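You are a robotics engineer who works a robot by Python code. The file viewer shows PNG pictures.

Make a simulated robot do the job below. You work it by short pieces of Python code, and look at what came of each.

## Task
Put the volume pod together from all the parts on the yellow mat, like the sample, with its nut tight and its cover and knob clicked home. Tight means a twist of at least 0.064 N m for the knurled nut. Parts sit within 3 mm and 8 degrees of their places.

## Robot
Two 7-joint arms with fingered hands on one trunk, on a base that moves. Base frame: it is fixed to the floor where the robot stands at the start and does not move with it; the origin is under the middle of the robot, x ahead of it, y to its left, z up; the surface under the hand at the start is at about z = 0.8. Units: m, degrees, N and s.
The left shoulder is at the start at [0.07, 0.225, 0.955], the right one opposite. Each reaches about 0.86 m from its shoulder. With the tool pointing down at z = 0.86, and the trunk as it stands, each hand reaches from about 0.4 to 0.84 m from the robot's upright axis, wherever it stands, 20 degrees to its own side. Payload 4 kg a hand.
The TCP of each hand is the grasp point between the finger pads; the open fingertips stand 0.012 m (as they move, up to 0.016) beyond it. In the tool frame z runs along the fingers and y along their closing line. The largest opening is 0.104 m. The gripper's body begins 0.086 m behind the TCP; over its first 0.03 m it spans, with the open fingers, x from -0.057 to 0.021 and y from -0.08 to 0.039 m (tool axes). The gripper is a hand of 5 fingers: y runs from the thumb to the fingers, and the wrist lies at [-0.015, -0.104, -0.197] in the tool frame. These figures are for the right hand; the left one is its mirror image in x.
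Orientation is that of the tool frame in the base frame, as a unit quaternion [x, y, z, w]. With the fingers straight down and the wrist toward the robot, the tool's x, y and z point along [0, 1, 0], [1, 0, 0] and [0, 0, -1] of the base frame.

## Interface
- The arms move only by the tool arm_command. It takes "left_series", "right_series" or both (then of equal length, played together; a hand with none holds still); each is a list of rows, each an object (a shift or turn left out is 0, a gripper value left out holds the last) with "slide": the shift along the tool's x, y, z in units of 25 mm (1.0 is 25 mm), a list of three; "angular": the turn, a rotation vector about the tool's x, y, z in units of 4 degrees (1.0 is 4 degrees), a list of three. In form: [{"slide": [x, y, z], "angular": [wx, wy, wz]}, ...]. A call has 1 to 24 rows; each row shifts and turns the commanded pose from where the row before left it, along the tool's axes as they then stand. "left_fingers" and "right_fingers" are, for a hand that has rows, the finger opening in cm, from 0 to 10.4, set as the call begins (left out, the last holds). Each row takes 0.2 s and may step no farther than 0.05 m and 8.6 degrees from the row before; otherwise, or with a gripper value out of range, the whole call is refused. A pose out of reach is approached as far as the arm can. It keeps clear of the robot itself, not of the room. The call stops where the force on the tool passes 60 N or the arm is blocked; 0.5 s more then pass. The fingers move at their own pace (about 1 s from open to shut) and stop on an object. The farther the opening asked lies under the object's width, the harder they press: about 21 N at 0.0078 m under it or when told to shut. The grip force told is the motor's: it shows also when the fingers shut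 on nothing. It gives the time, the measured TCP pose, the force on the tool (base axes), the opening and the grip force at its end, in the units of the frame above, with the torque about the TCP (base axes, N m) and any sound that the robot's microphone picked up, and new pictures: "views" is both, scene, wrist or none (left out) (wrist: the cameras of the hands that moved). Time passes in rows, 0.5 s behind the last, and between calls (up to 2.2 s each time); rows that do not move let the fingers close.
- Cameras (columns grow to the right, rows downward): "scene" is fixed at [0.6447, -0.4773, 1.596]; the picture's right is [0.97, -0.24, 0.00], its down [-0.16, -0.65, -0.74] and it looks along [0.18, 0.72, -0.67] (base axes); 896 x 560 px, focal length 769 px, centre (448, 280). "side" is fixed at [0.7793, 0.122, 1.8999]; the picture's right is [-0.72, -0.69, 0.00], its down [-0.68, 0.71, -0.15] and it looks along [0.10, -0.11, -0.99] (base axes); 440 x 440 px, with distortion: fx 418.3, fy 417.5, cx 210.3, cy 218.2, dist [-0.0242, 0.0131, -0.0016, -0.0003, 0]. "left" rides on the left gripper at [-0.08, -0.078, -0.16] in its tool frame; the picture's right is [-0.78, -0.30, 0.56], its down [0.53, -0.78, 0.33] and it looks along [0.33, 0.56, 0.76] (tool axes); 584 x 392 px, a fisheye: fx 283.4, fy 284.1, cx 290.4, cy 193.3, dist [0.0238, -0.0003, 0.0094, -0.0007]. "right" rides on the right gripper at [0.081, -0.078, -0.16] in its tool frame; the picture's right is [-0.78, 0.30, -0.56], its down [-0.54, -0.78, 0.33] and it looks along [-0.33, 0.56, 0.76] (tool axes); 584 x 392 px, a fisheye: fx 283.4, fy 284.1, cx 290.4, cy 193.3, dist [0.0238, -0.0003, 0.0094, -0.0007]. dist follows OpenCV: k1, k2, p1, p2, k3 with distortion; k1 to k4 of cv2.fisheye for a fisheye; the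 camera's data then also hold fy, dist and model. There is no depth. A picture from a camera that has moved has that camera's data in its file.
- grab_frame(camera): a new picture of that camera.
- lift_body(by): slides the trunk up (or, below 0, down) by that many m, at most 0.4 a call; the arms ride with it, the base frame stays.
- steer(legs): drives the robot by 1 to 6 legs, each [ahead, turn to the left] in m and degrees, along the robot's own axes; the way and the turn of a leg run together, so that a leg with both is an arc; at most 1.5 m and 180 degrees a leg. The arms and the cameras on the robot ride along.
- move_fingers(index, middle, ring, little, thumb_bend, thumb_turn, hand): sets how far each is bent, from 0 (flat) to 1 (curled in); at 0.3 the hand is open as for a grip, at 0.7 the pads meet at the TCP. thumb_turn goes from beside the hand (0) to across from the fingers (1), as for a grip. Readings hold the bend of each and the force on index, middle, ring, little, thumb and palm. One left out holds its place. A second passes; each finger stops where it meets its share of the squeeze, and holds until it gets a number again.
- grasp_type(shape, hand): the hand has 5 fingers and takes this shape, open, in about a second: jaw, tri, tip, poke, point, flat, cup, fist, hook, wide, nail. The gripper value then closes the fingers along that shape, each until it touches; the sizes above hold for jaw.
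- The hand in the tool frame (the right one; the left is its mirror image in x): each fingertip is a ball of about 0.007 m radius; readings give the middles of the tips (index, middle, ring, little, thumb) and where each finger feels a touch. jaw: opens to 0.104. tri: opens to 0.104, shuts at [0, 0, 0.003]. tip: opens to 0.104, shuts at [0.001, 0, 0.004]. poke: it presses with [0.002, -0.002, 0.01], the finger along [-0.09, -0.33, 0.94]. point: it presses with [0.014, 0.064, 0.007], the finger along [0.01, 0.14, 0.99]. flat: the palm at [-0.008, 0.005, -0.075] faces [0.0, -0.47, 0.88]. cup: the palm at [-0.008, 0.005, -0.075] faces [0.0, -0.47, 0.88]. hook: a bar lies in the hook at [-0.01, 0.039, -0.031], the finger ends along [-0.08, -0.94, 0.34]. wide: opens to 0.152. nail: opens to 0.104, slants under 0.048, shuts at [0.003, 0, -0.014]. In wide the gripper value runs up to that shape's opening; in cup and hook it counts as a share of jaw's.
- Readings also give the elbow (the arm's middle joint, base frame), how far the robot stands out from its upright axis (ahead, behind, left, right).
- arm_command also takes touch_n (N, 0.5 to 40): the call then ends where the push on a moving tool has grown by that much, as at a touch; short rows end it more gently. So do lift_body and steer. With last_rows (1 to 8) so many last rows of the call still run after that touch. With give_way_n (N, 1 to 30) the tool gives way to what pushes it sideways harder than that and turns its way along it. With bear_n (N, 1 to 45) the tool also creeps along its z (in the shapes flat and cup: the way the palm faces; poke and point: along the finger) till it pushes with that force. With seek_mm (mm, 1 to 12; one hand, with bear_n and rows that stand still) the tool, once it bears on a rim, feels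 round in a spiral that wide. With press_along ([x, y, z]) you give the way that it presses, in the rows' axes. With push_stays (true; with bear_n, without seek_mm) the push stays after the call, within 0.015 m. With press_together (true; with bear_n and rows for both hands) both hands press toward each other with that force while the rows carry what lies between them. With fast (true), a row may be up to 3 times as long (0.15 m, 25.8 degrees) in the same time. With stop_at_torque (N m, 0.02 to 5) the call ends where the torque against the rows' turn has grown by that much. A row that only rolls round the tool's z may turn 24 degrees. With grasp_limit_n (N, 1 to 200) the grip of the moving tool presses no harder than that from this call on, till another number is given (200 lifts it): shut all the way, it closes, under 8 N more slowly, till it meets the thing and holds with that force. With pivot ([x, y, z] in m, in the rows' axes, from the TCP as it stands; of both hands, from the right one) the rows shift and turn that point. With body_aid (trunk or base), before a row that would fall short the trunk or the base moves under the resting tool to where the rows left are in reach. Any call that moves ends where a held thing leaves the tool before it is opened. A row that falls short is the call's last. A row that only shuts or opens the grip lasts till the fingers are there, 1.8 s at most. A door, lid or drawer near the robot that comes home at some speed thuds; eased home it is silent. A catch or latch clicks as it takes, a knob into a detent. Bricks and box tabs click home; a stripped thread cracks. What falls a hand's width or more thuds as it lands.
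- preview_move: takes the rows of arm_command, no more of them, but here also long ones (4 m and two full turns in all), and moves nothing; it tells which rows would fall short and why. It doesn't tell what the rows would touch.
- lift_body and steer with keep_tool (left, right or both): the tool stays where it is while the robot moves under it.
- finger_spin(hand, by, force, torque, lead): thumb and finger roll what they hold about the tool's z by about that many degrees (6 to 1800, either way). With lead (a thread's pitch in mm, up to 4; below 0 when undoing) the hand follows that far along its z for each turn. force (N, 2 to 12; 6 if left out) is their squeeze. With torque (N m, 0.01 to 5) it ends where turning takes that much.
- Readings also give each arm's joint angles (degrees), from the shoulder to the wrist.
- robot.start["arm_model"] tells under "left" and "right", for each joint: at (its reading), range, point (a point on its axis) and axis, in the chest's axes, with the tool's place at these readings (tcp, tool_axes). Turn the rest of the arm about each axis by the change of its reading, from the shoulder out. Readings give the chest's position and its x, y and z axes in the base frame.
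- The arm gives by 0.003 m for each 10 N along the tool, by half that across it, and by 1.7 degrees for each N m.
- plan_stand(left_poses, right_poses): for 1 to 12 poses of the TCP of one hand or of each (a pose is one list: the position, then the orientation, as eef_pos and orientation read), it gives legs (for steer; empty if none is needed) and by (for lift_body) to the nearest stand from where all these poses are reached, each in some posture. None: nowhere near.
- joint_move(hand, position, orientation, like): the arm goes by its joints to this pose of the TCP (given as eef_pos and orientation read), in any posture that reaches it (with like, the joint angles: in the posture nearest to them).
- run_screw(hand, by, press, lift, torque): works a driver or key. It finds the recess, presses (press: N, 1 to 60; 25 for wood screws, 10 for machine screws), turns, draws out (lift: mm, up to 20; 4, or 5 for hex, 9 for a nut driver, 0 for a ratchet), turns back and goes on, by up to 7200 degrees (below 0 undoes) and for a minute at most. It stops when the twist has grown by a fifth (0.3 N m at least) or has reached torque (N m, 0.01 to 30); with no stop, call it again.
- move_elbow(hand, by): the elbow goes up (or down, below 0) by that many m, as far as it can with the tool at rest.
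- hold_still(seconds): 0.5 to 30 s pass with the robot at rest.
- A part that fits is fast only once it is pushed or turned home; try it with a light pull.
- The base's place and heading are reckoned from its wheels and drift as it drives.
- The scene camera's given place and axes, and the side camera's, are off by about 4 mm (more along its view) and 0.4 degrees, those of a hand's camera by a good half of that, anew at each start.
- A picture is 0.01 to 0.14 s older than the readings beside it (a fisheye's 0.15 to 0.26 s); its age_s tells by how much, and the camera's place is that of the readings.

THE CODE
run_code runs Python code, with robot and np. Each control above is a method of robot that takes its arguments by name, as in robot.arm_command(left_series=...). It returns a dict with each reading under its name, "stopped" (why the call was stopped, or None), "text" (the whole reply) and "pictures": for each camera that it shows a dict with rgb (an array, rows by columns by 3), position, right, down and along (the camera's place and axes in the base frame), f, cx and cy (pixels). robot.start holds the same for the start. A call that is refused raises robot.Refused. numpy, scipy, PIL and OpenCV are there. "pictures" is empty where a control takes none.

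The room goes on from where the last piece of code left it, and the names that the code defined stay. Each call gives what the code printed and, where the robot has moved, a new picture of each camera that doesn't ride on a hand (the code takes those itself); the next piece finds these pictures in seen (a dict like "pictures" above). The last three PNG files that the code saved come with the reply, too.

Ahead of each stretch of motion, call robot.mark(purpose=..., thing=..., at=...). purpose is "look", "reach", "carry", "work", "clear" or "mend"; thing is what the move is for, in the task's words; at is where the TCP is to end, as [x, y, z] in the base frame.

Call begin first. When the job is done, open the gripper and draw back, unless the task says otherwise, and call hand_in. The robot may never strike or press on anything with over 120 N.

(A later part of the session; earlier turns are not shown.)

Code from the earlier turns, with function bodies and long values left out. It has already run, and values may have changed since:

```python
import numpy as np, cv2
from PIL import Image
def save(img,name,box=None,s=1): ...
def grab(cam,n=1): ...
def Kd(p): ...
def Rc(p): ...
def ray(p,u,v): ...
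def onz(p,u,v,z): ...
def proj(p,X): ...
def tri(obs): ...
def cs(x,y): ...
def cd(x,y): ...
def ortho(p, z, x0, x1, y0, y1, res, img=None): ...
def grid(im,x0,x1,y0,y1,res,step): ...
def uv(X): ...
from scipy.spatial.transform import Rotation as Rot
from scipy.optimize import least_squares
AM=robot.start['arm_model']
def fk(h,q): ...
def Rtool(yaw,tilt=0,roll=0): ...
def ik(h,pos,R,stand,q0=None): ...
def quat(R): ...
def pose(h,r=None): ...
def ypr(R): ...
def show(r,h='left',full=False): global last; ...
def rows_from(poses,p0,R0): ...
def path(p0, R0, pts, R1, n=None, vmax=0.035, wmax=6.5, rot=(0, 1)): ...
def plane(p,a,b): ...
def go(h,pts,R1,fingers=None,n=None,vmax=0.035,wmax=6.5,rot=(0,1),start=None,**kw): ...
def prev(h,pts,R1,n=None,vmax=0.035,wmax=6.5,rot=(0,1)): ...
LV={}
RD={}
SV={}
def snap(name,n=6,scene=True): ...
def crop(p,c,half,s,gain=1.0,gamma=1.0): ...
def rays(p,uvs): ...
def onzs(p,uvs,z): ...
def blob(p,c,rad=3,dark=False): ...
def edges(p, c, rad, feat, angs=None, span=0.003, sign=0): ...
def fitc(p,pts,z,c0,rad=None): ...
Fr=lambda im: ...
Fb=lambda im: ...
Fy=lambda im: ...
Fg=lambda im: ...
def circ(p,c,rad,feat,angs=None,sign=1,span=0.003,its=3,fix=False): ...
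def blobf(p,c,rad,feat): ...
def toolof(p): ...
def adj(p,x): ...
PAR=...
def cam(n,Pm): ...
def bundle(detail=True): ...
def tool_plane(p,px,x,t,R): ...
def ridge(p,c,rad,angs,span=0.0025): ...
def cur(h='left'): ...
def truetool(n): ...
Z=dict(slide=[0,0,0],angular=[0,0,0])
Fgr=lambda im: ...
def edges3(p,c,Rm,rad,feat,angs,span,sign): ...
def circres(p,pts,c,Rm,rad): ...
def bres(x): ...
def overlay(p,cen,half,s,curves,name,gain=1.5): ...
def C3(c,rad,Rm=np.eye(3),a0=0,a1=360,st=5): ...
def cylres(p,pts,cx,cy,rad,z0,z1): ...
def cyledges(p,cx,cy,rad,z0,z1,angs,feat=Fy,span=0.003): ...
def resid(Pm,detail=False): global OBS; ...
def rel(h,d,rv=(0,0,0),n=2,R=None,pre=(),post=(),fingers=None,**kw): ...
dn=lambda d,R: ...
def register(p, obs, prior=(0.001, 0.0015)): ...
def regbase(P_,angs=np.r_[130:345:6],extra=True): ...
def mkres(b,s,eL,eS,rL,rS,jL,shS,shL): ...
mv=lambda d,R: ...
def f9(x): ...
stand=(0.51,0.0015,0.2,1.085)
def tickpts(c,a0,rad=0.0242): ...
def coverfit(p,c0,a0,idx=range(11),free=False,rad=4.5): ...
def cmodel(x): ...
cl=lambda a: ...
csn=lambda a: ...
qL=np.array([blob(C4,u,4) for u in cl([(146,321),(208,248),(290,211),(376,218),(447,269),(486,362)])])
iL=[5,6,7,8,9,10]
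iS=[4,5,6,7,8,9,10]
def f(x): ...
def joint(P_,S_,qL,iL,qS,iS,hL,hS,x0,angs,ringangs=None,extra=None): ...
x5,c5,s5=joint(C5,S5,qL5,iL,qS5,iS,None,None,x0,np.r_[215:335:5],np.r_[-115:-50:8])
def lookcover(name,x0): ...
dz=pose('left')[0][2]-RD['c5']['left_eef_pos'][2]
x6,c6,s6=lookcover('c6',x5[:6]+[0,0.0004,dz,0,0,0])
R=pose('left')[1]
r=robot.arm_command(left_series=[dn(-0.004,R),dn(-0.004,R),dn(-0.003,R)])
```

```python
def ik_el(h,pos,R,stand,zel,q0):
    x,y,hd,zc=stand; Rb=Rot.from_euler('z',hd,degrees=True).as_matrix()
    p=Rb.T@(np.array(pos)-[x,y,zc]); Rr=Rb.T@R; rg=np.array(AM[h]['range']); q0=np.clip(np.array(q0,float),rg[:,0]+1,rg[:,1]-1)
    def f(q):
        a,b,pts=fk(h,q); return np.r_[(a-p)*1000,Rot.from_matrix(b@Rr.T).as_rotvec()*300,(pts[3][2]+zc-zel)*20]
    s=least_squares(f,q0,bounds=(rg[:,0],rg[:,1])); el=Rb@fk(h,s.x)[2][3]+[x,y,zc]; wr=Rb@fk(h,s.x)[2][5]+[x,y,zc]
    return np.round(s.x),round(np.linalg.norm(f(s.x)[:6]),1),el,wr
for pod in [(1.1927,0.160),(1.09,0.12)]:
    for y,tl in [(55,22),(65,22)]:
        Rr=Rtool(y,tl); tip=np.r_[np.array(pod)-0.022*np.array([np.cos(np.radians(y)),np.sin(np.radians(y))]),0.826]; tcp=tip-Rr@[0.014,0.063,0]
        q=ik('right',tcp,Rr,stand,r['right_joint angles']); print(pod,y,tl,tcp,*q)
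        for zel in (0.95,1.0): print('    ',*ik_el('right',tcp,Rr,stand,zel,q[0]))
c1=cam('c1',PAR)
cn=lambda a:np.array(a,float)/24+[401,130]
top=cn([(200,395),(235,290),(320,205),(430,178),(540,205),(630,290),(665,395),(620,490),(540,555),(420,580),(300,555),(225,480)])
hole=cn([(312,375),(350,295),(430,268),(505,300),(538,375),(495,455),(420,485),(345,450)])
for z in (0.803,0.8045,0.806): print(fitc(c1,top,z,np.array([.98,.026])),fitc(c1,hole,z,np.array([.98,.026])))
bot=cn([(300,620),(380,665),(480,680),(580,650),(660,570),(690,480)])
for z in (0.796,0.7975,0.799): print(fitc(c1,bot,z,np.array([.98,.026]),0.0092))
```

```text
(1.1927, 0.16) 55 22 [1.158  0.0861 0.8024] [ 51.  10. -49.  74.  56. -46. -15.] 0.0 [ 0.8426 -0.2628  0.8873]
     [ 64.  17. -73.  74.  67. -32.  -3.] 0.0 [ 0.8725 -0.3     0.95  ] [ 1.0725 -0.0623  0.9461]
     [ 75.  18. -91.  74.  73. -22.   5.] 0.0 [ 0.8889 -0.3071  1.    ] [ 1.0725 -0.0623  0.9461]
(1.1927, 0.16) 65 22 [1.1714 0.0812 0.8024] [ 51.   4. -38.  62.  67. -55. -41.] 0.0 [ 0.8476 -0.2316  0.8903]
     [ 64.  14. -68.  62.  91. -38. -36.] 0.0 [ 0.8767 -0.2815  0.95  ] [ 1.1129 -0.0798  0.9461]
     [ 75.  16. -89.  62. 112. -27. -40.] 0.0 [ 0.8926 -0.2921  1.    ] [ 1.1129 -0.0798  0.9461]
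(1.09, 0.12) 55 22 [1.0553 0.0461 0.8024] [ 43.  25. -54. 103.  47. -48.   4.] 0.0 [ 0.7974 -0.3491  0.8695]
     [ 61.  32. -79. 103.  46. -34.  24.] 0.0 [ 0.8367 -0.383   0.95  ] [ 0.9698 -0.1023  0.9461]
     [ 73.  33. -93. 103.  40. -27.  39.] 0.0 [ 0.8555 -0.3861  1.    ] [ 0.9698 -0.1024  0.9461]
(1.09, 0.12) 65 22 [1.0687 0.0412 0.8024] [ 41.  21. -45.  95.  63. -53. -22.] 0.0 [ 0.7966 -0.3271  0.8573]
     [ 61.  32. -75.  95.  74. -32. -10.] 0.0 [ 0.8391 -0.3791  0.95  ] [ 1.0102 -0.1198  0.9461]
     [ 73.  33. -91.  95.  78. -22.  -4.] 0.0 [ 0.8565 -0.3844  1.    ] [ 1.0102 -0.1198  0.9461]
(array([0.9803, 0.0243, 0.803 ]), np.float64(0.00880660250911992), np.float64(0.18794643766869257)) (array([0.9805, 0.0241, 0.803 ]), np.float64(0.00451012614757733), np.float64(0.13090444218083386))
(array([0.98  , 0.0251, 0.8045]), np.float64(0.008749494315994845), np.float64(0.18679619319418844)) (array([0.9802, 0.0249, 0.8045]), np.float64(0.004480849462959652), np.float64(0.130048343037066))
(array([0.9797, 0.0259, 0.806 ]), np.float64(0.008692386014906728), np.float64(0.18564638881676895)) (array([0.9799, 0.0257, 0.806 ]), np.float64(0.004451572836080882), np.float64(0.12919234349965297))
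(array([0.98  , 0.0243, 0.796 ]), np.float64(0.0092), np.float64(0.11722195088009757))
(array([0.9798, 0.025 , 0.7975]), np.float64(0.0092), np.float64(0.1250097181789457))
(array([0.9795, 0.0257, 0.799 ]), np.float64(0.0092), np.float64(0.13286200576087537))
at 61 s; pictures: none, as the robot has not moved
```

```python
robot.mark(purpose='clear',thing='volume pod with its cover on',at=[1.196,0.158,0.819])
R=pose('left')[1]
r=robot.arm_command(left_series=[dn(0.002,R),dn(0.0015,R),dn(0.001,R),dn(0.0005,R)]); show(r)
r=robot.arm_command(left_series=[Z,Z],left_fingers=6.7); show(r); print(r['left_fingertips'])
t0,R0t=pose('left'); nut=np.array([0.980,0.025,0.8045])
robot.mark(purpose='reach',thing='knurled nut',at=[nut[0],nut[1],0.86])
r=go('left',[t0+[0,0,0.06],t0+[-0.04,-0.02,0.09],nut+[0.02,0.01,0.10],np.r_[nut[:2],0.862]],Rtool(-25),start=(t0,R0t),vmax=0.028,rot=(0.2,1))
r=robot.grasp_type(shape='tip',hand='left'); show(r); print(r['left_fingertips'],r['left_elbow'])
snap('n1',10); N1=LV['n1']; print(toolof(N1)[0],ypr(toolof(N1)[1]))
save(N1['rgb'],'a.png',None,2)
Image.fromarray(crop(SV['n1'],(713,332),28,15,1.6)).save('b.png')
```

```text
t 62.0 stop None | pos [1.1964 0.1593 0.8201] ypr [10.14  0.1   0.23] F [-1.2, -0.8, -0.2] M [-0.01, 0.0, 0.0] w 0.0468 grip 15.0 [6.6, 7.4, 0.0, 0.0, 15.3, 0.0]
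   ["left joints allow a turn about the tool's z of: [100.0, -80.0]"]
t 63.7 stop None | pos [1.1965 0.1593 0.8201] ypr [10.14  0.1   0.23] F [0.4, -0.2, 0.4] M [0.0, 0.0, -0.04] w 0.066 grip 0.1 [0.1, 0.1, 0.0, 0.0, 0.0, 0.0]
   ["left joints allow a turn about the tool's z of: [100.0, -80.0]"]
[[-0.0095, 0.0398, 0.004], [0.0085, 0.0399, 0.0041], [0.0247, -0.0071, -0.0571], [0.0378, -0.0085, -0.0615], [-0.0003, -0.0423, 0.0021]]
t 67.2 stop None | pos [0.9799 0.0245 0.8608] ypr [-25.16   0.12   0.19] F [-0.3, -0.1, -0.3] M [0.0, -0.02, 0.01] w 0.066 grip 0.1 [0.0, 0.1, 0.0, 0.0, 0.1, 0.1]
   ["left joints allow a turn about the tool's z of: [220.0, -110.0]"]
t 68.1 stop None | pos [0.9803 0.0249 0.8609] ypr [-25.16   0.12   0.19] F [-0.2, 0.3, 0.4] M [0.0, -0.01, -0.02] w 0.092 grip 0.2 [0.0, 0.0, 0.0, 0.0, 0.0, 0.0]
[[-0.0006, 0.0583, 0.0022], [0.0088, -0.0039, -0.0426], [0.0252, -0.0077, -0.0556], [0.0378, -0.0085, -0.0615], [0.0003, -0.0605, 0.0024]] [0.8587, 0.3935, 1.0294]
[0.9785 0.0249 0.8591] [-25.2    0.13   0.18]
at 79 s; pictures: scene, side, a.png, b.png
```

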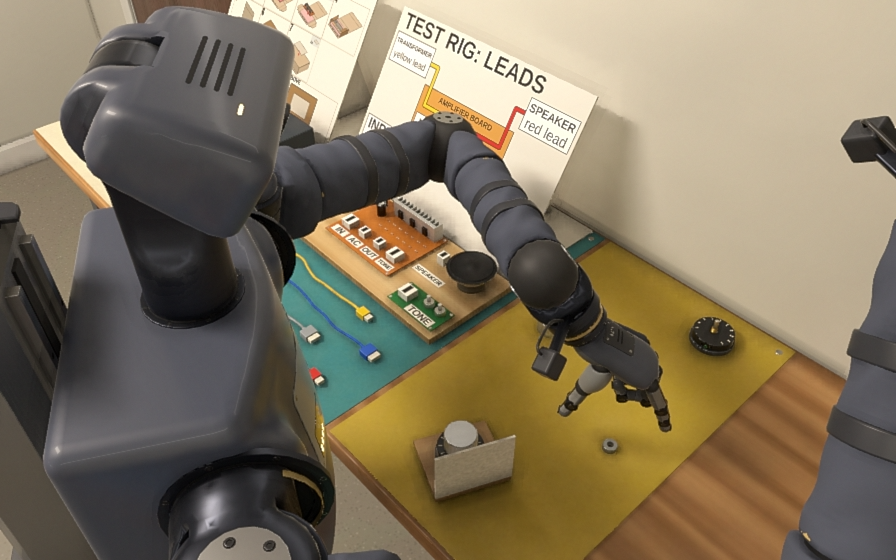

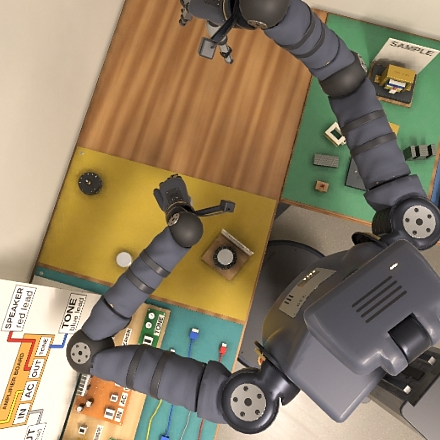

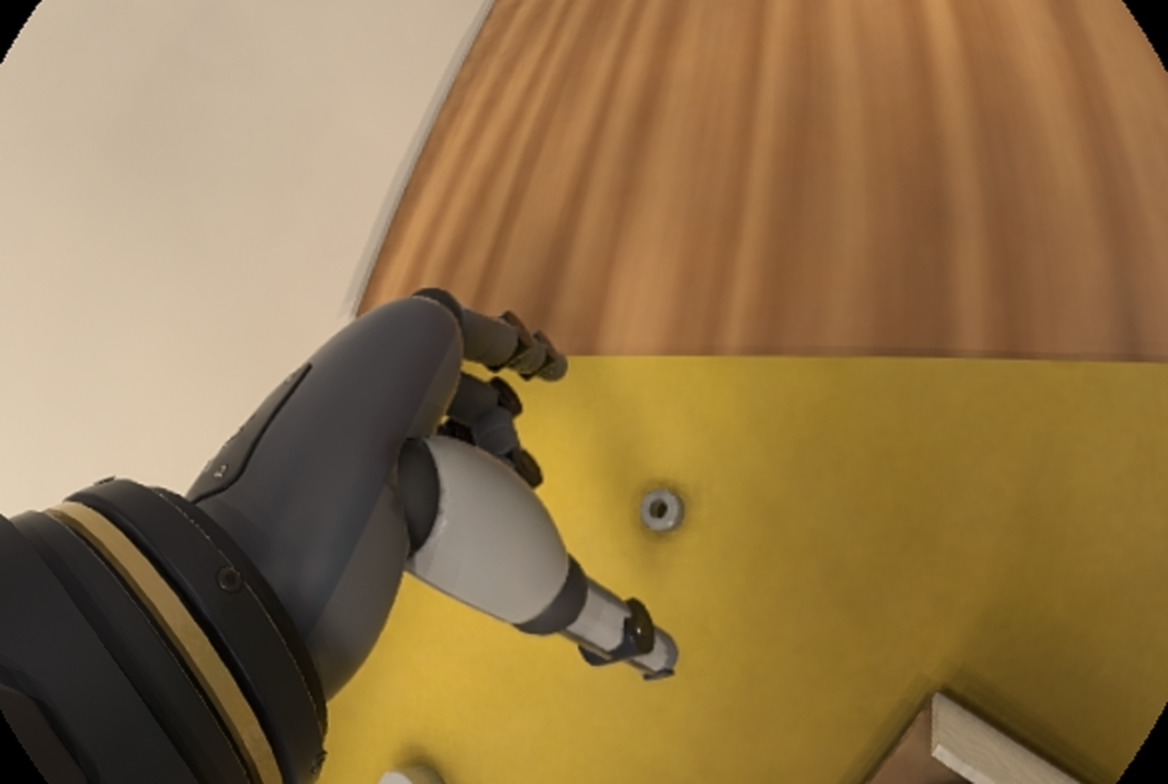

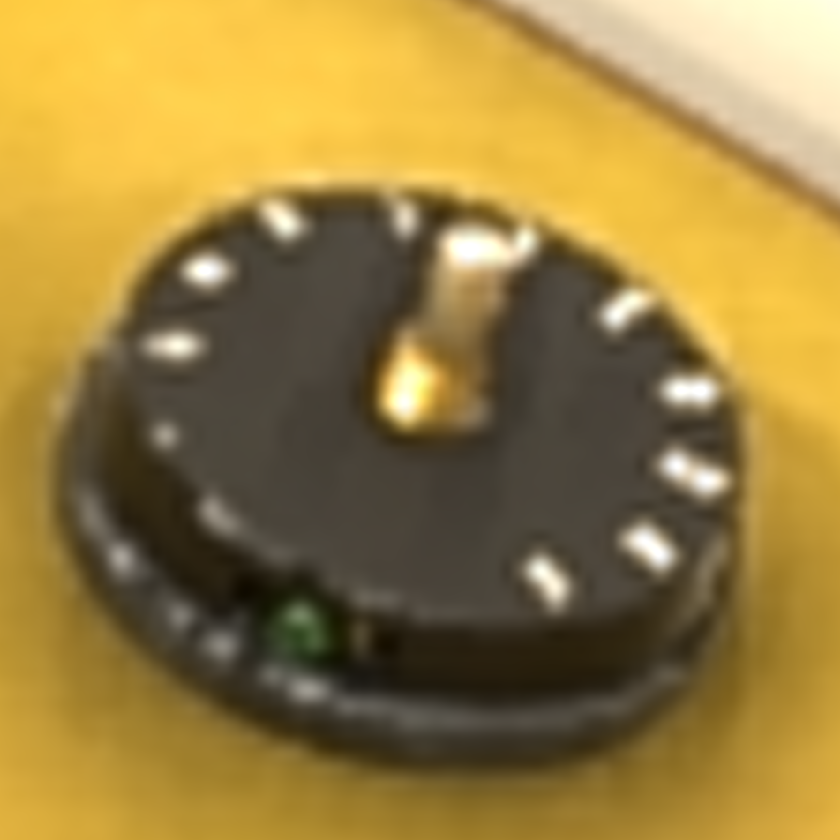

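```python
n1=adj(N1,PAR['Lc']); t0,R0t=toolof(N1)
Image.fromarray(crop(N1,(330,255),16,26,1.3)).save('c.png')
cn0=onz(n1,329.3,254,0.8048); print(cn0)
az=np.degrees(np.arctan2(*(cn0-n1['position'])[1::-1]))
ch,rh,e,_=circ(n1,cn0,0.0044,Fb,np.arange(0,360,10),1,0.002); print('hole',ch,rh,e)
pts=cyledges(n1,*ch[:2],0.009,0.7975,0.8048,np.arange(0,360,10),Fy,0.002)
s_=least_squares(lambda x:cylres(n1,pts,x[0],x[1],x[2],0.7975,0.8048),np.r_[ch[:2],0.009],loss='soft_l1',x_scale=.001); print('outline',s_.x)
nut=np.r_[ch[:2],0.8048]
Rg=Rtool(-25); tgt=np.r_[nut[:2],0.8125]-Rg@np.array([-0.0003,-0.0012,0])
robot.mark(purpose='reach',thing='knurled nut',at=[tgt[0],tgt[1],0.809])
r=go('left',[tgt+[0,0,0.02],tgt],Rg,start=(t0,R0t),fingers=2.9,n=7)
print(r['left_fingertips'])
snap('n2',10); N2=LV['n2']; t,R=toolof(N2); print(t,ypr(R),tgt); n2=adj(N2,PAR['Lc'])
ch,rh,e,_=circ(n2,nut,0.0044,Fb,np.arange(0,360,10),1,0.002); print('hole',ch,rh,e,'in tool',R.T@(ch-t))
Image.fromarray(crop(N2,(300,248),42,11,1.4)).save('a.png')
Image.fromarray(crop(SV['n2'],(610,438),28,15,1.4)).save('b.png')
```

```text
[0.9807 0.0239 0.8048]
hole [0.9812 0.0244 0.8048] 0.004173205138790799 0.11448550754658862
outline [0.9809 0.0244 0.009 ]
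t 81.8 stop None | pos [0.9836 0.0236 0.8149] ypr [-25.16   0.13  -0.22] F [0.1, 0.2, 0.2] M [-0.03, 0.01, 0.01] w 0.0284 grip 0.0 [0.0, 0.1, 0.1, 0.0, 0.0, 0.1]
   ["left joints allow a turn about the tool's z of: [220.0, -110.0]"]
[[-0.0013, 0.0207, 0.0047], [0.0094, -0.0046, -0.0476], [0.0252, -0.0077, -0.0556], [0.0353, -0.0074, -0.0612], [0.0002, -0.0231, 0.0028]]
[0.9835 0.0252 0.8132] [-25.26   0.15  -0.22] [0.9824 0.0242 0.8125]
hole [0.9822 0.0255 0.8048] 0.004200572116899156 0.08955525480926207 in tool [-0.0003 -0.0013  0.0084]
at 82 s; pictures: scene, side, c.png, a.png, b.png
```

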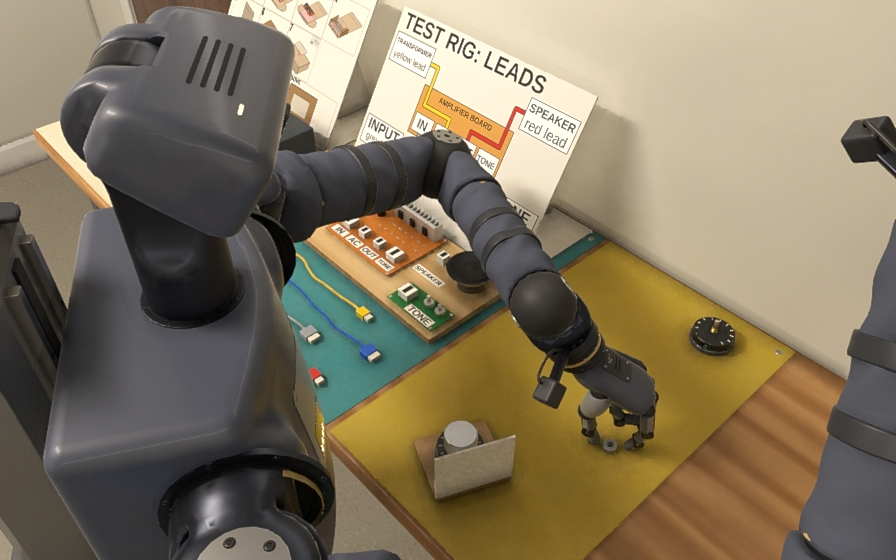

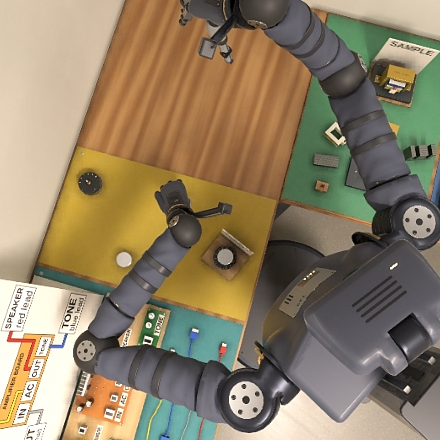

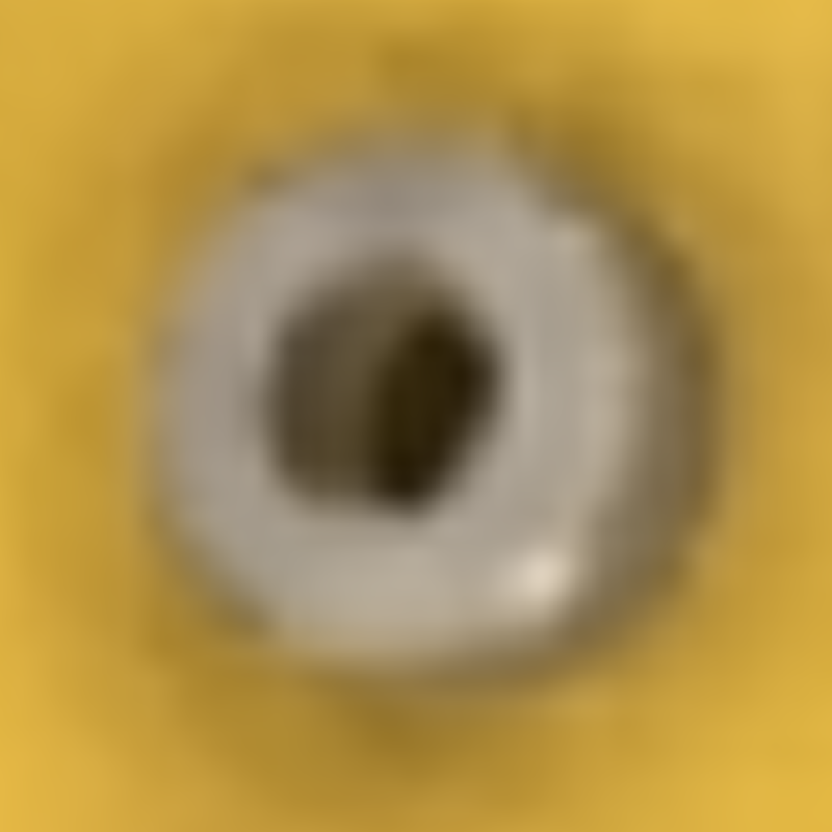

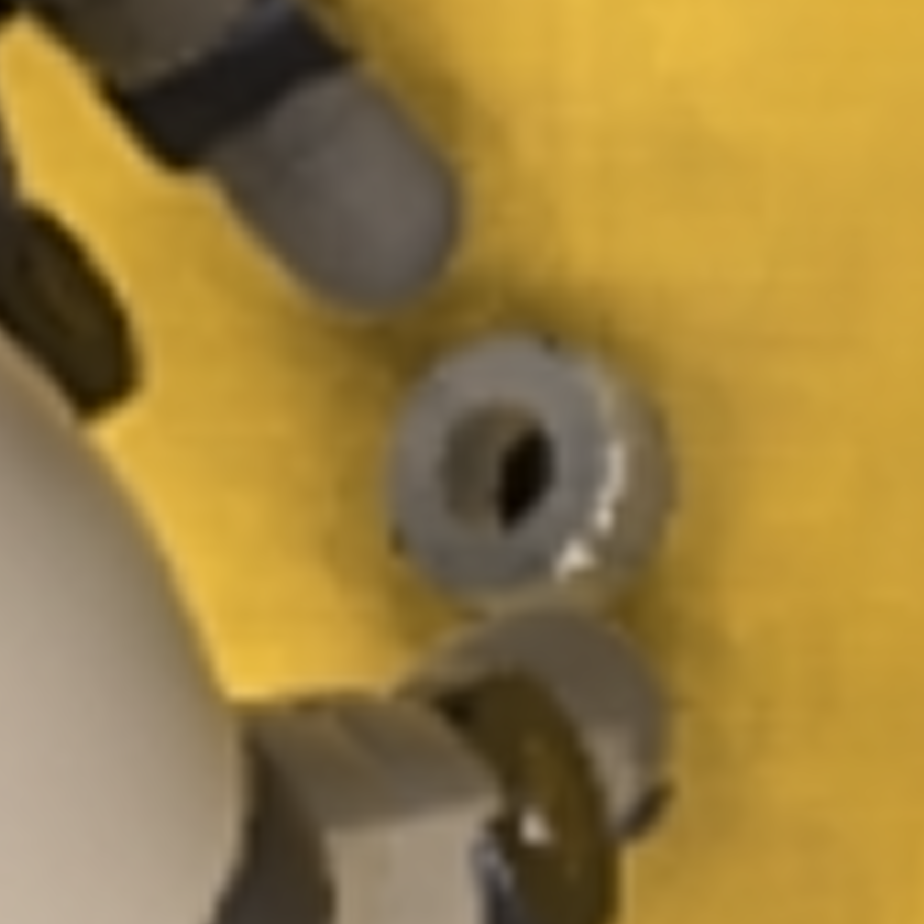

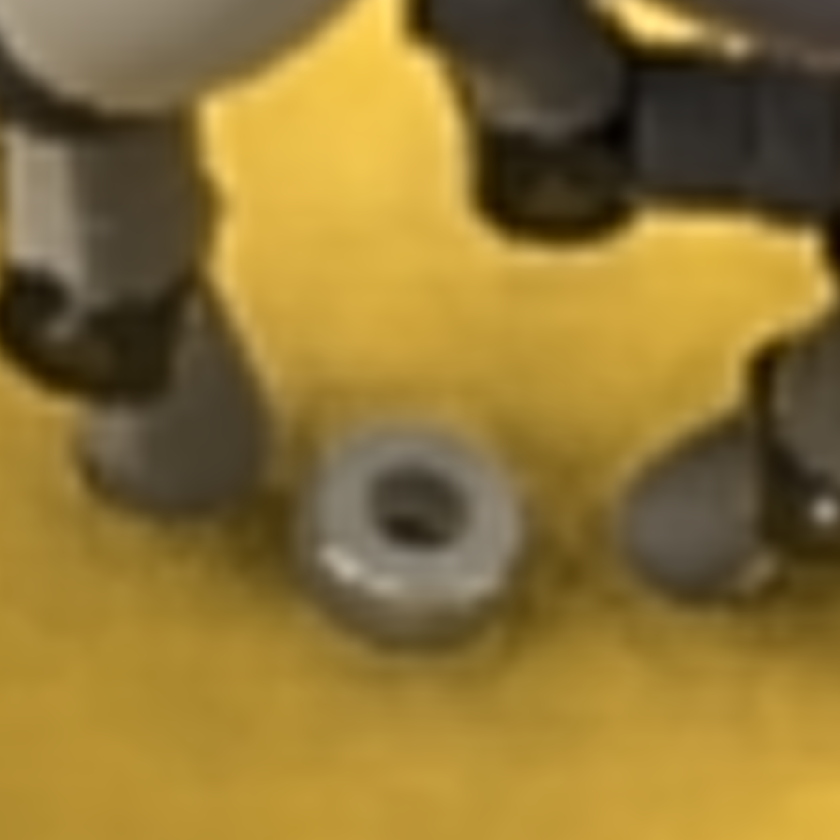

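```python
R=pose('left')[1]
r=robot.arm_command(left_series=[dn(0.0015,R)]*2+[dn(0.001,R)]*6,touch_n=1.5); show(r); print(r['left_fingertips'])
r=robot.arm_command(left_series=[Z,Z],left_fingers=0,grasp_limit_n=7); show(r); print(r['left_fingertips'])
snap('n3',10); N3=LV['n3']; t,R=toolof(N3); print(t,ypr(R)); n3=adj(N3,PAR['Lc'])
Image.fromarray(crop(N3,(300,248),42,11,1.4)).save('a.png')
Image.fromarray(crop(SV['n3'],(610,438),28,15,1.4)).save('b.png')
```

```text
t 83.1 stop stopped in row 4 (left hand): the force on the tool changed by as much as was asked; the commanded pose now lies on the row's line, as far along as the tool got | pos [0.9833 0.025  0.812 ] ypr [-25.16   0.07  -0.32] F [-0.1, 0.1, 0.4] M [0.0, 0.02, 0.03] w 0.0306 grip 0.0 [0.8, 0.0, 0.1, 0.1, 0.0, 0.1]
   ["left joints allow a turn about the tool's z of: [220.0, -110.0]", "stopped in row 4 (left hand): the force on the tool changed by as much as was asked; the commanded pose now lies on the row's line, as far along as the tool got"]
[[-0.0004, 0.0216, 0.0034], [0.0094, -0.0046, -0.0476], [0.0252, -0.0077, -0.0556], [0.0353, -0.0074, -0.0612], [0.0002, -0.0231, 0.0028]]
t 85.0 stop None | pos [0.9827 0.0249 0.8134] ypr [-25.16   0.13  -0.22] F [0.7, -0.4, 2.5] M [-0.02, 0.01, 0.01] w 0.0114 grip 7.4 [7.0, 0.0, 0.0, 0.0, 6.2, 0.0]
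   ["left joints allow a turn about the tool's z of: [220.0, -110.0]"]
[[-0.0009, 0.0126, 0.004], [0.009, -0.0042, -0.0532], [0.0249, -0.0067, -0.0613], [0.0351, -0.0075, -0.0678], [0.0006, -0.0141, 0.003]]
[0.9832 0.0244 0.8125] [-25.19   0.18  -0.19]
at 85 s; pictures: scene, side, a.png, b.png
```

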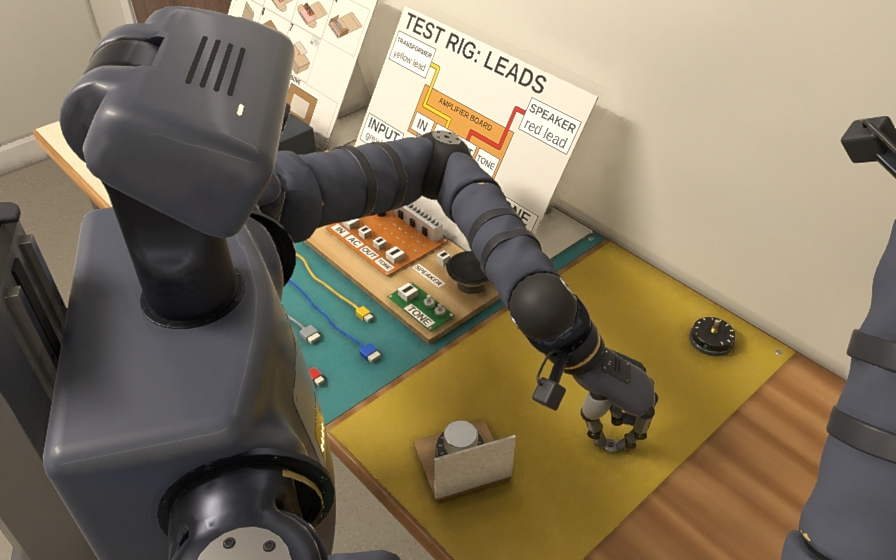

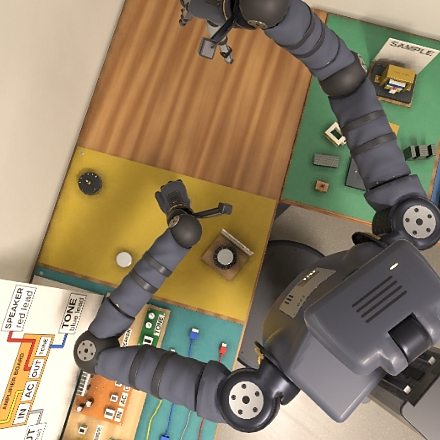

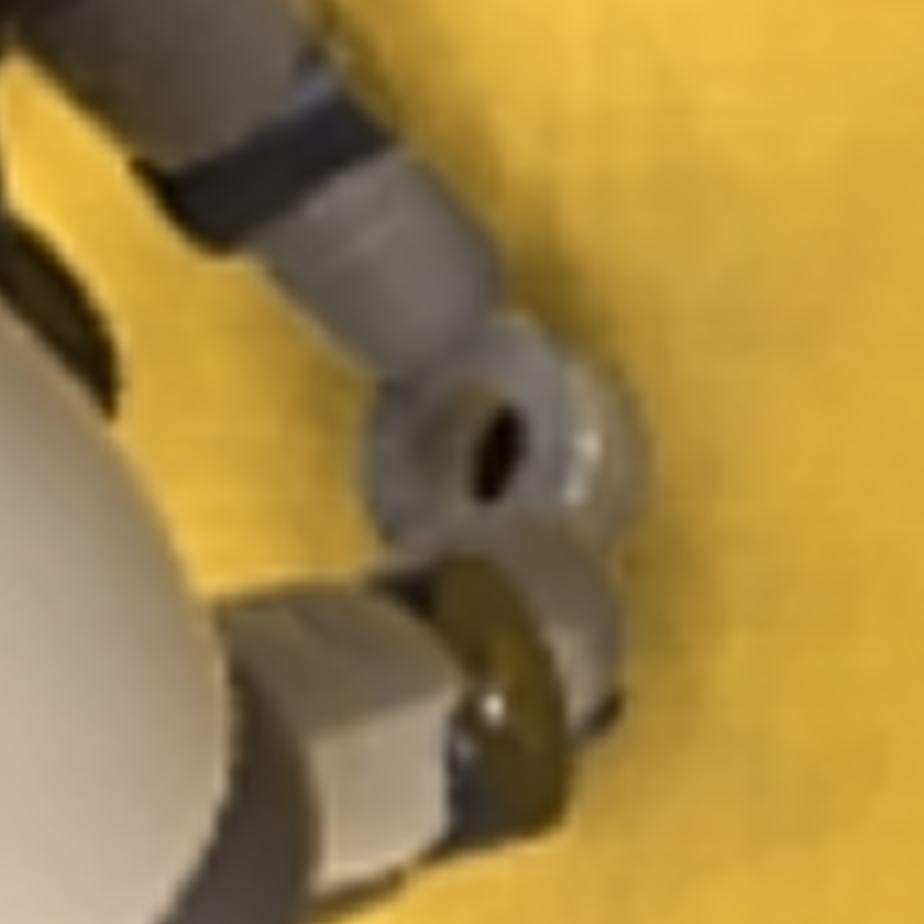

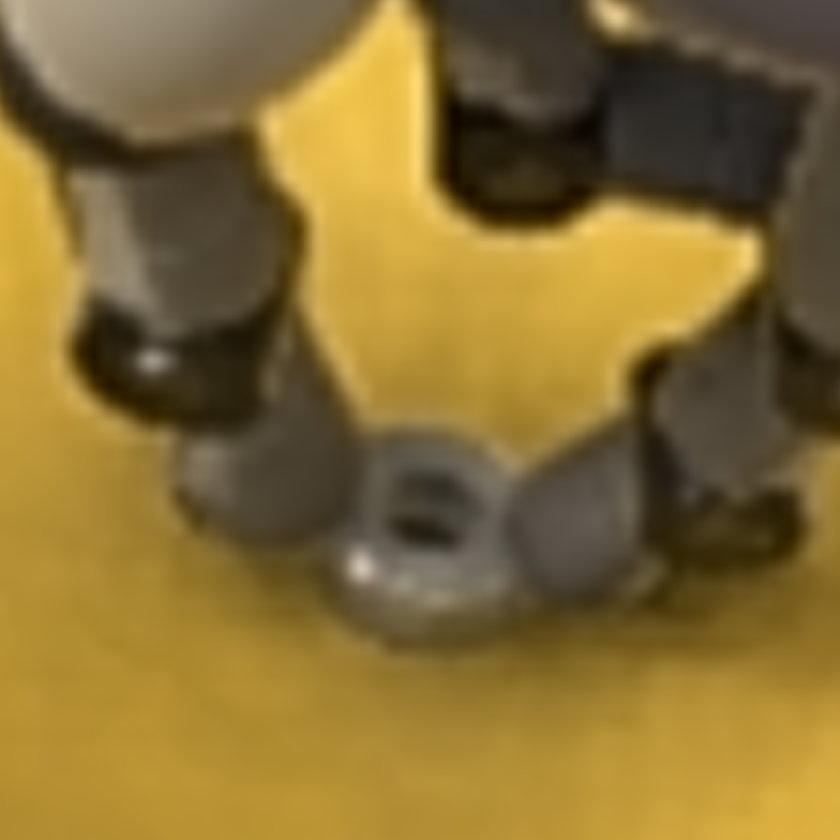

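```python
robot.mark(purpose='carry',thing='knurled nut onto the shaft',at=[1.194,0.160,0.853])
R=pose('left')[1]
r=robot.arm_command(left_series=[dn(-0.003,R),dn(-0.006,R),dn(-0.008,R)]); show(r); print(r['left_fingertips'])
snap('n4',10); N4=LV['n4']; t,R=toolof(N4); print(t,ypr(R))
Image.fromarray(crop(N4,(300,248),42,11,1.4)).save('a.png')
Image.fromarray(crop(SV['n4'],(612,432),28,15,1.4)).save('b.png')
```

```text
t 86.4 stop stopped in row 3 (left hand): the held thing left the tool; the commanded pose is now the measured one | pos [0.9828 0.0241 0.8266] ypr [-25.16   0.13  -0.22] F [0.9, 0.1, -0.3] M [-0.02, -0.01, 0.0] w 0.0 grip 1.7 [0.1, 0.0, 0.1, 0.1, 0.0, 0.0]
   ["left joints allow a turn about the tool's z of: [220.0, -110.0]", 'stopped in row 3 (left hand): the held thing left the tool; the commanded pose is now the measured one']
[[-0.0011, 0.0049, 0.0042], [0.0092, -0.0033, -0.0476], [0.0249, -0.0072, -0.0559], [0.0372, -0.0093, -0.0621], [-0.0003, -0.008, 0.0028]]
[0.9825 0.0246 0.8259] [-25.25   0.18  -0.27]
at 86 s; pictures: scene, side, a.png, b.png
```

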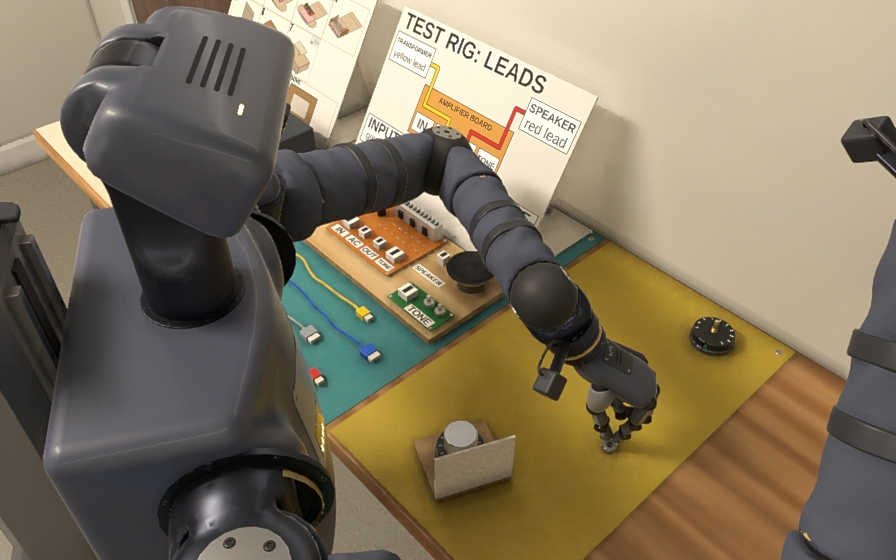

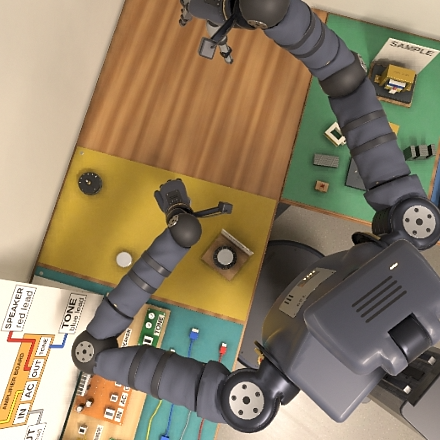

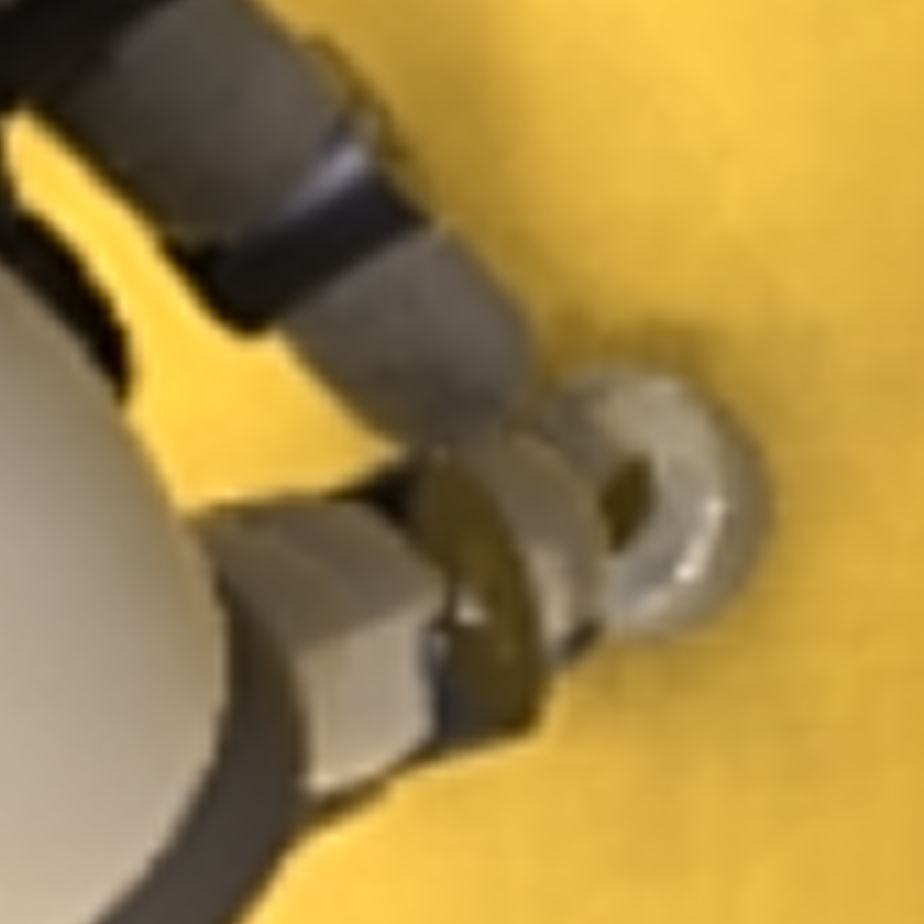

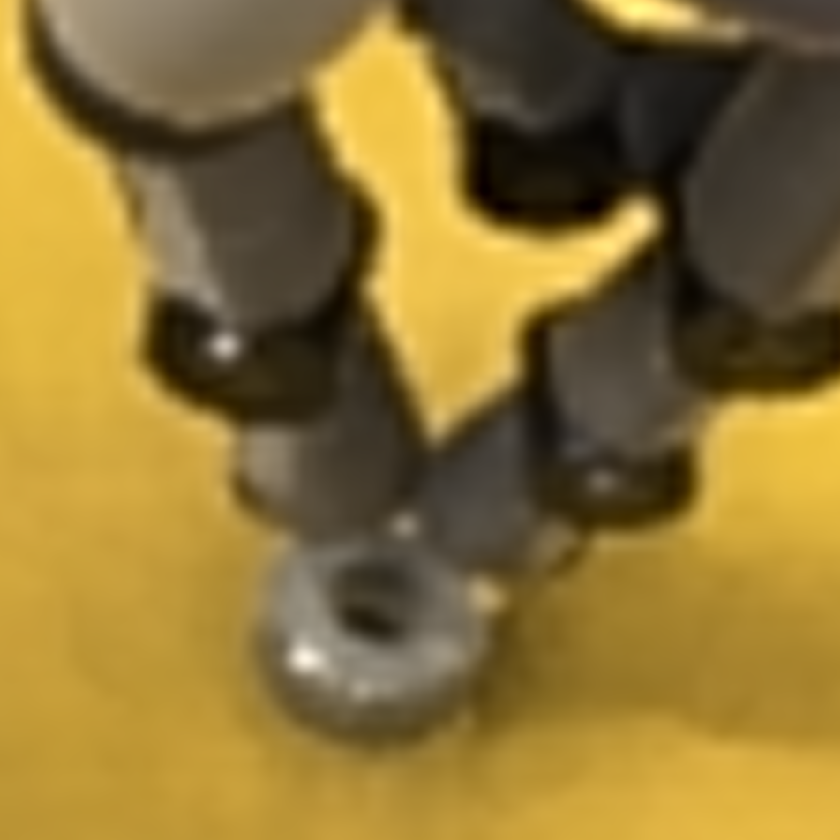

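```python
robot.mark(purpose='mend',thing='knurled nut',at=[0.982,0.025,0.80])
r=robot.grasp_type(shape='nail',hand='left'); show(r); print(r['left_fingertips'])
r=robot.arm_command(left_series=[Z,Z],left_fingers=2.8); show(r); print(r['left_fingertips'],r['left_bend'])
snap('n5',10); N5=LV['n5']; t,R=toolof(N5); print(t,ypr(R)); n5=adj(N5,PAR['Lc'])
Image.fromarray(crop(N5,(298,244),50,9,1.4)).save('a.png')
Image.fromarray(crop(SV['n5'],(612,428),32,14,1.4)).save('b.png')
for z in (0.8048,0.807):
    ch,rh,e,_=circ(n5,np.r_[nut[:2],z],0.0042,Fb,np.arange(0,360,10),1,0.002); print('hole',ch,rh,e,'in tool',R.T@(ch-t))
```

```text
t 87.3 stop None | pos [0.9827 0.024  0.8267] ypr [-25.16   0.07  -0.32] F [-0.2, -0.4, -0.5] M [-0.01, 0.02, 0.0] w 0.0929 grip 0.0 [0.0, 0.0, 0.0, 0.0, 0.0, 0.0]
[[-0.0002, 0.0547, 0.0034], [0.0092, -0.0033, -0.0476], [0.0249, -0.0072, -0.0559], [0.0372, -0.0093, -0.0621], [-0.0008, -0.0566, 0.0015]]
t 89.7 stop None | pos [0.9827 0.0241 0.8266] ypr [-25.16   0.07  -0.32] F [-1.4, 0.9, 0.8] M [0.0, 0.01, -0.02] w 0.0281 grip 0.0 [0.0, 0.0, 0.0, 0.0, 0.0, 0.0]
   ["left joints allow a turn about the tool's z of: [220.0, -110.0]"]
[[-0.0019, 0.0206, -0.0137], [0.0092, -0.0033, -0.0476], [0.0245, -0.0065, -0.0551], [0.0366, -0.0077, -0.0625], [-0.0015, -0.0216, -0.0143]] [0.71, 0.93, 0.95, 0.96, 0.5, 1.0]
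[0.9824 0.0245 0.8259] [-25.25   0.19  -0.28]
hole [0.9808 0.0244 0.8048] 0.0042844130154600125 0.05615136905017838 in tool [-0.0007 -0.0015  0.0211]
hole [0.9795 0.024  0.807 ] 0.004233241374235028 0.055475586581961965 in tool [-0.0017 -0.0024  0.0189]
at 90 s; pictures: scene, side, a.png, b.png
```

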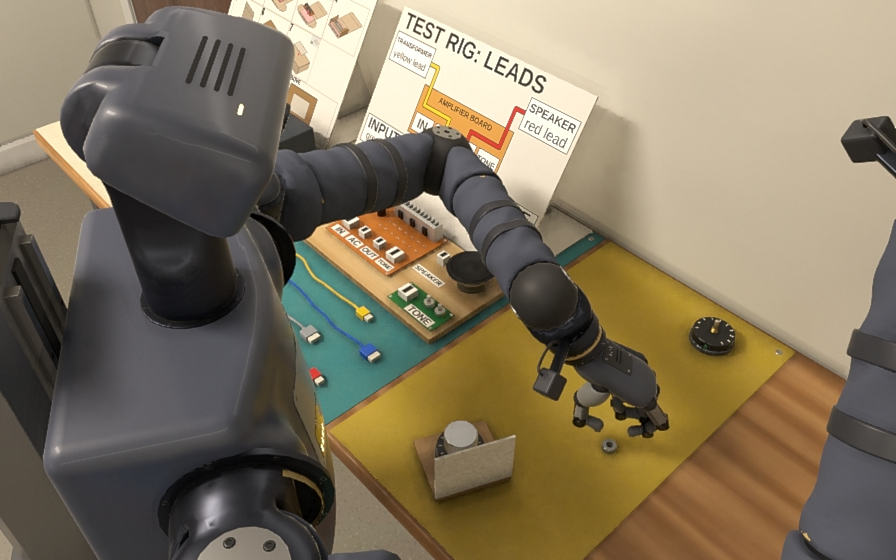

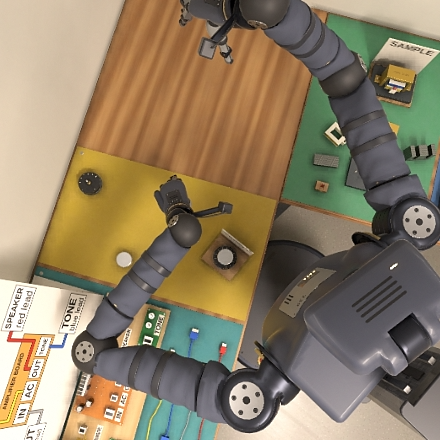

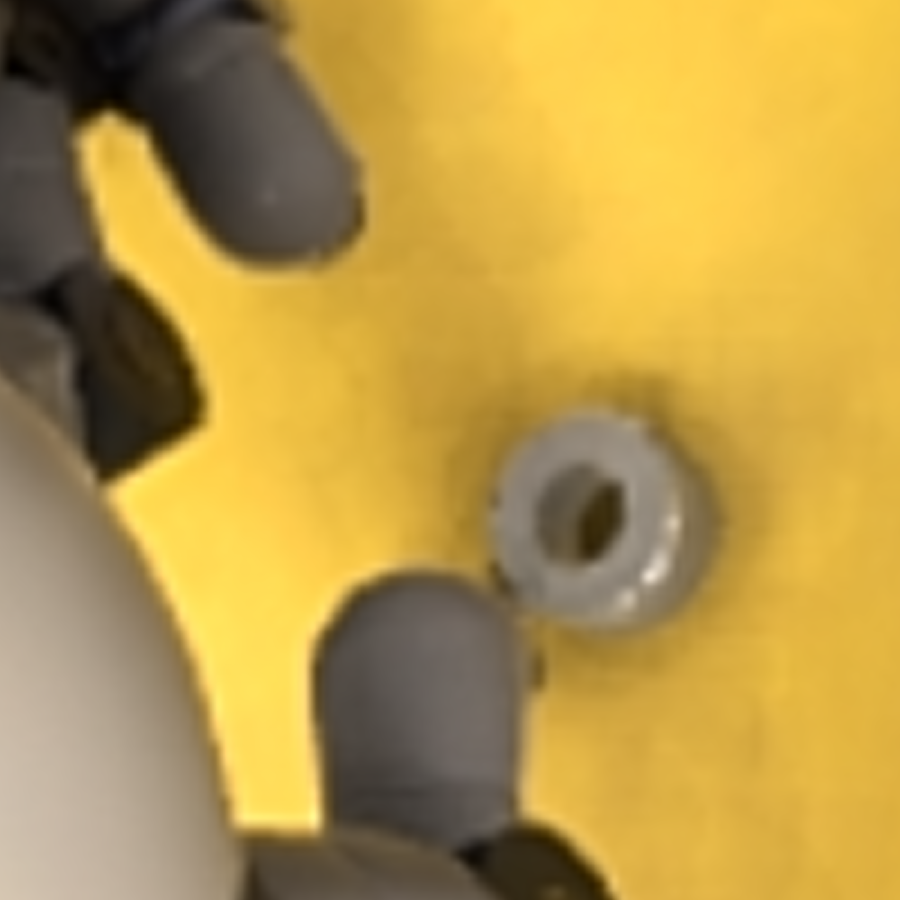

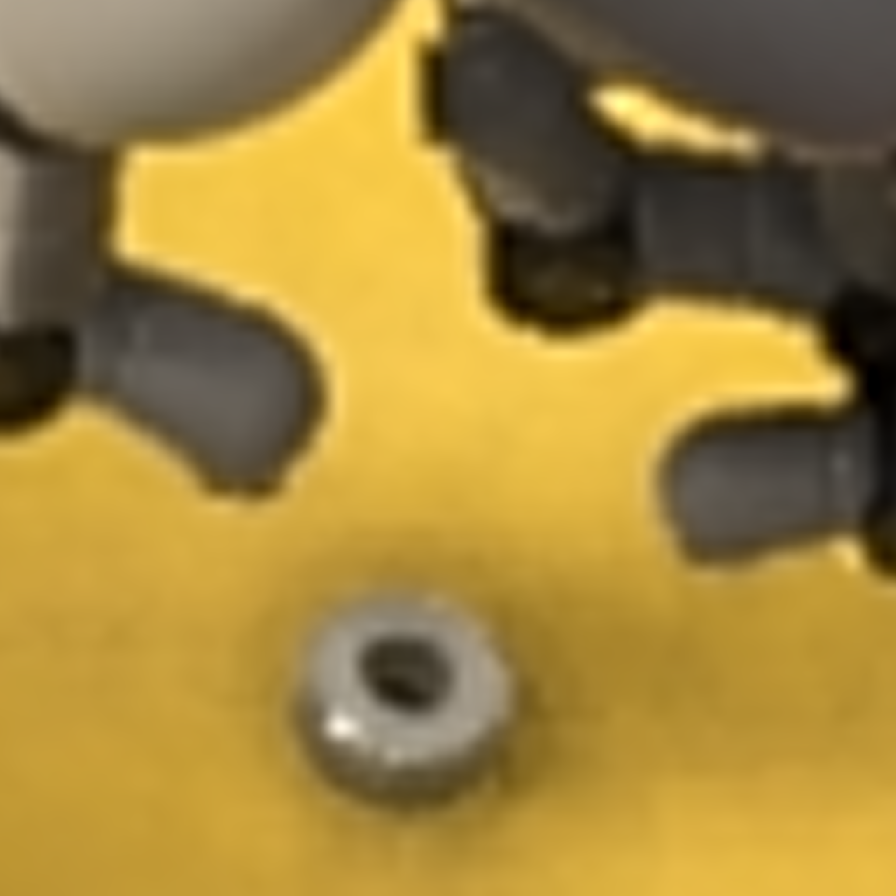

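```python
robot.mark(purpose='mend',thing='knurled nut',at=[0.982,0.025,0.795])
d=R@np.array([0.0008,-0.0015,0])+[0,0,-0.027]
r=rel('left',d,n=5,R=R)
r=robot.arm_command(left_series=[Z]*5,bear_n=3); show(r); print(r['left_fingertips'])
snap('n6',10); N6=LV['n6']; t,R=toolof(N6); print(t,ypr(R)); n6=adj(N6,PAR['Lc'])
Image.fromarray(crop(N6,(285,240),45,10,1.5)).save('a.png')
Image.fromarray(crop(SV['n6'],(610,440),28,16,1.4)).save('b.png')
for z in (0.8048,0.807):
    ch,rh,e,_=circ(n6,np.r_[nut[:2],z],0.0042,Fb,np.arange(0,360,10),1,0.002); print('hole',ch,rh,e,'in tool',R.T@(ch-t))
```

```text
t 91.2 stop None | pos [0.9827 0.0278 0.799 ] ypr [-25.16   0.07  -0.32] F [0.0, 0.5, 0.0] M [-0.04, 0.0, -0.01] w 0.0281 grip 0.2 [0.0, 0.0, 0.0, 0.0, 0.0, 0.1]
   ["left joints allow a turn about the tool's z of: [220.0, -110.0]"]
t 92.6 stop None | pos [0.9815 0.0262 0.7947] ypr [-25.16   0.07  -0.32] F [-0.1, -0.6, 0.9] M [0.01, 0.02, 0.02] w 0.0284 grip 0.0 [0.5, 0.0, 0.0, 0.0, 0.0, 0.0]
   ["left joints allow a turn about the tool's z of: [220.0, -110.0]"]
[[-0.0019, 0.0206, -0.0137], [0.0092, -0.0033, -0.0476], [0.0245, -0.0065, -0.0551], [0.0366, -0.0077, -0.0625], [-0.0015, -0.0216, -0.0143]]
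[0.9816 0.0261 0.7927] [-25.26   0.2   -0.28]
hole [0.9818 0.0243 0.8048] 0.004148827475378648 0.12314742255555879 in tool [-0.0017  0.001  -0.0121]
hole [0.9803 0.0237 0.807 ] 0.004088557479728633 0.12193721284575396 in tool [-0.0028 -0.0002 -0.0143]
at 93 s; pictures: scene, side, a.png, b.png
```

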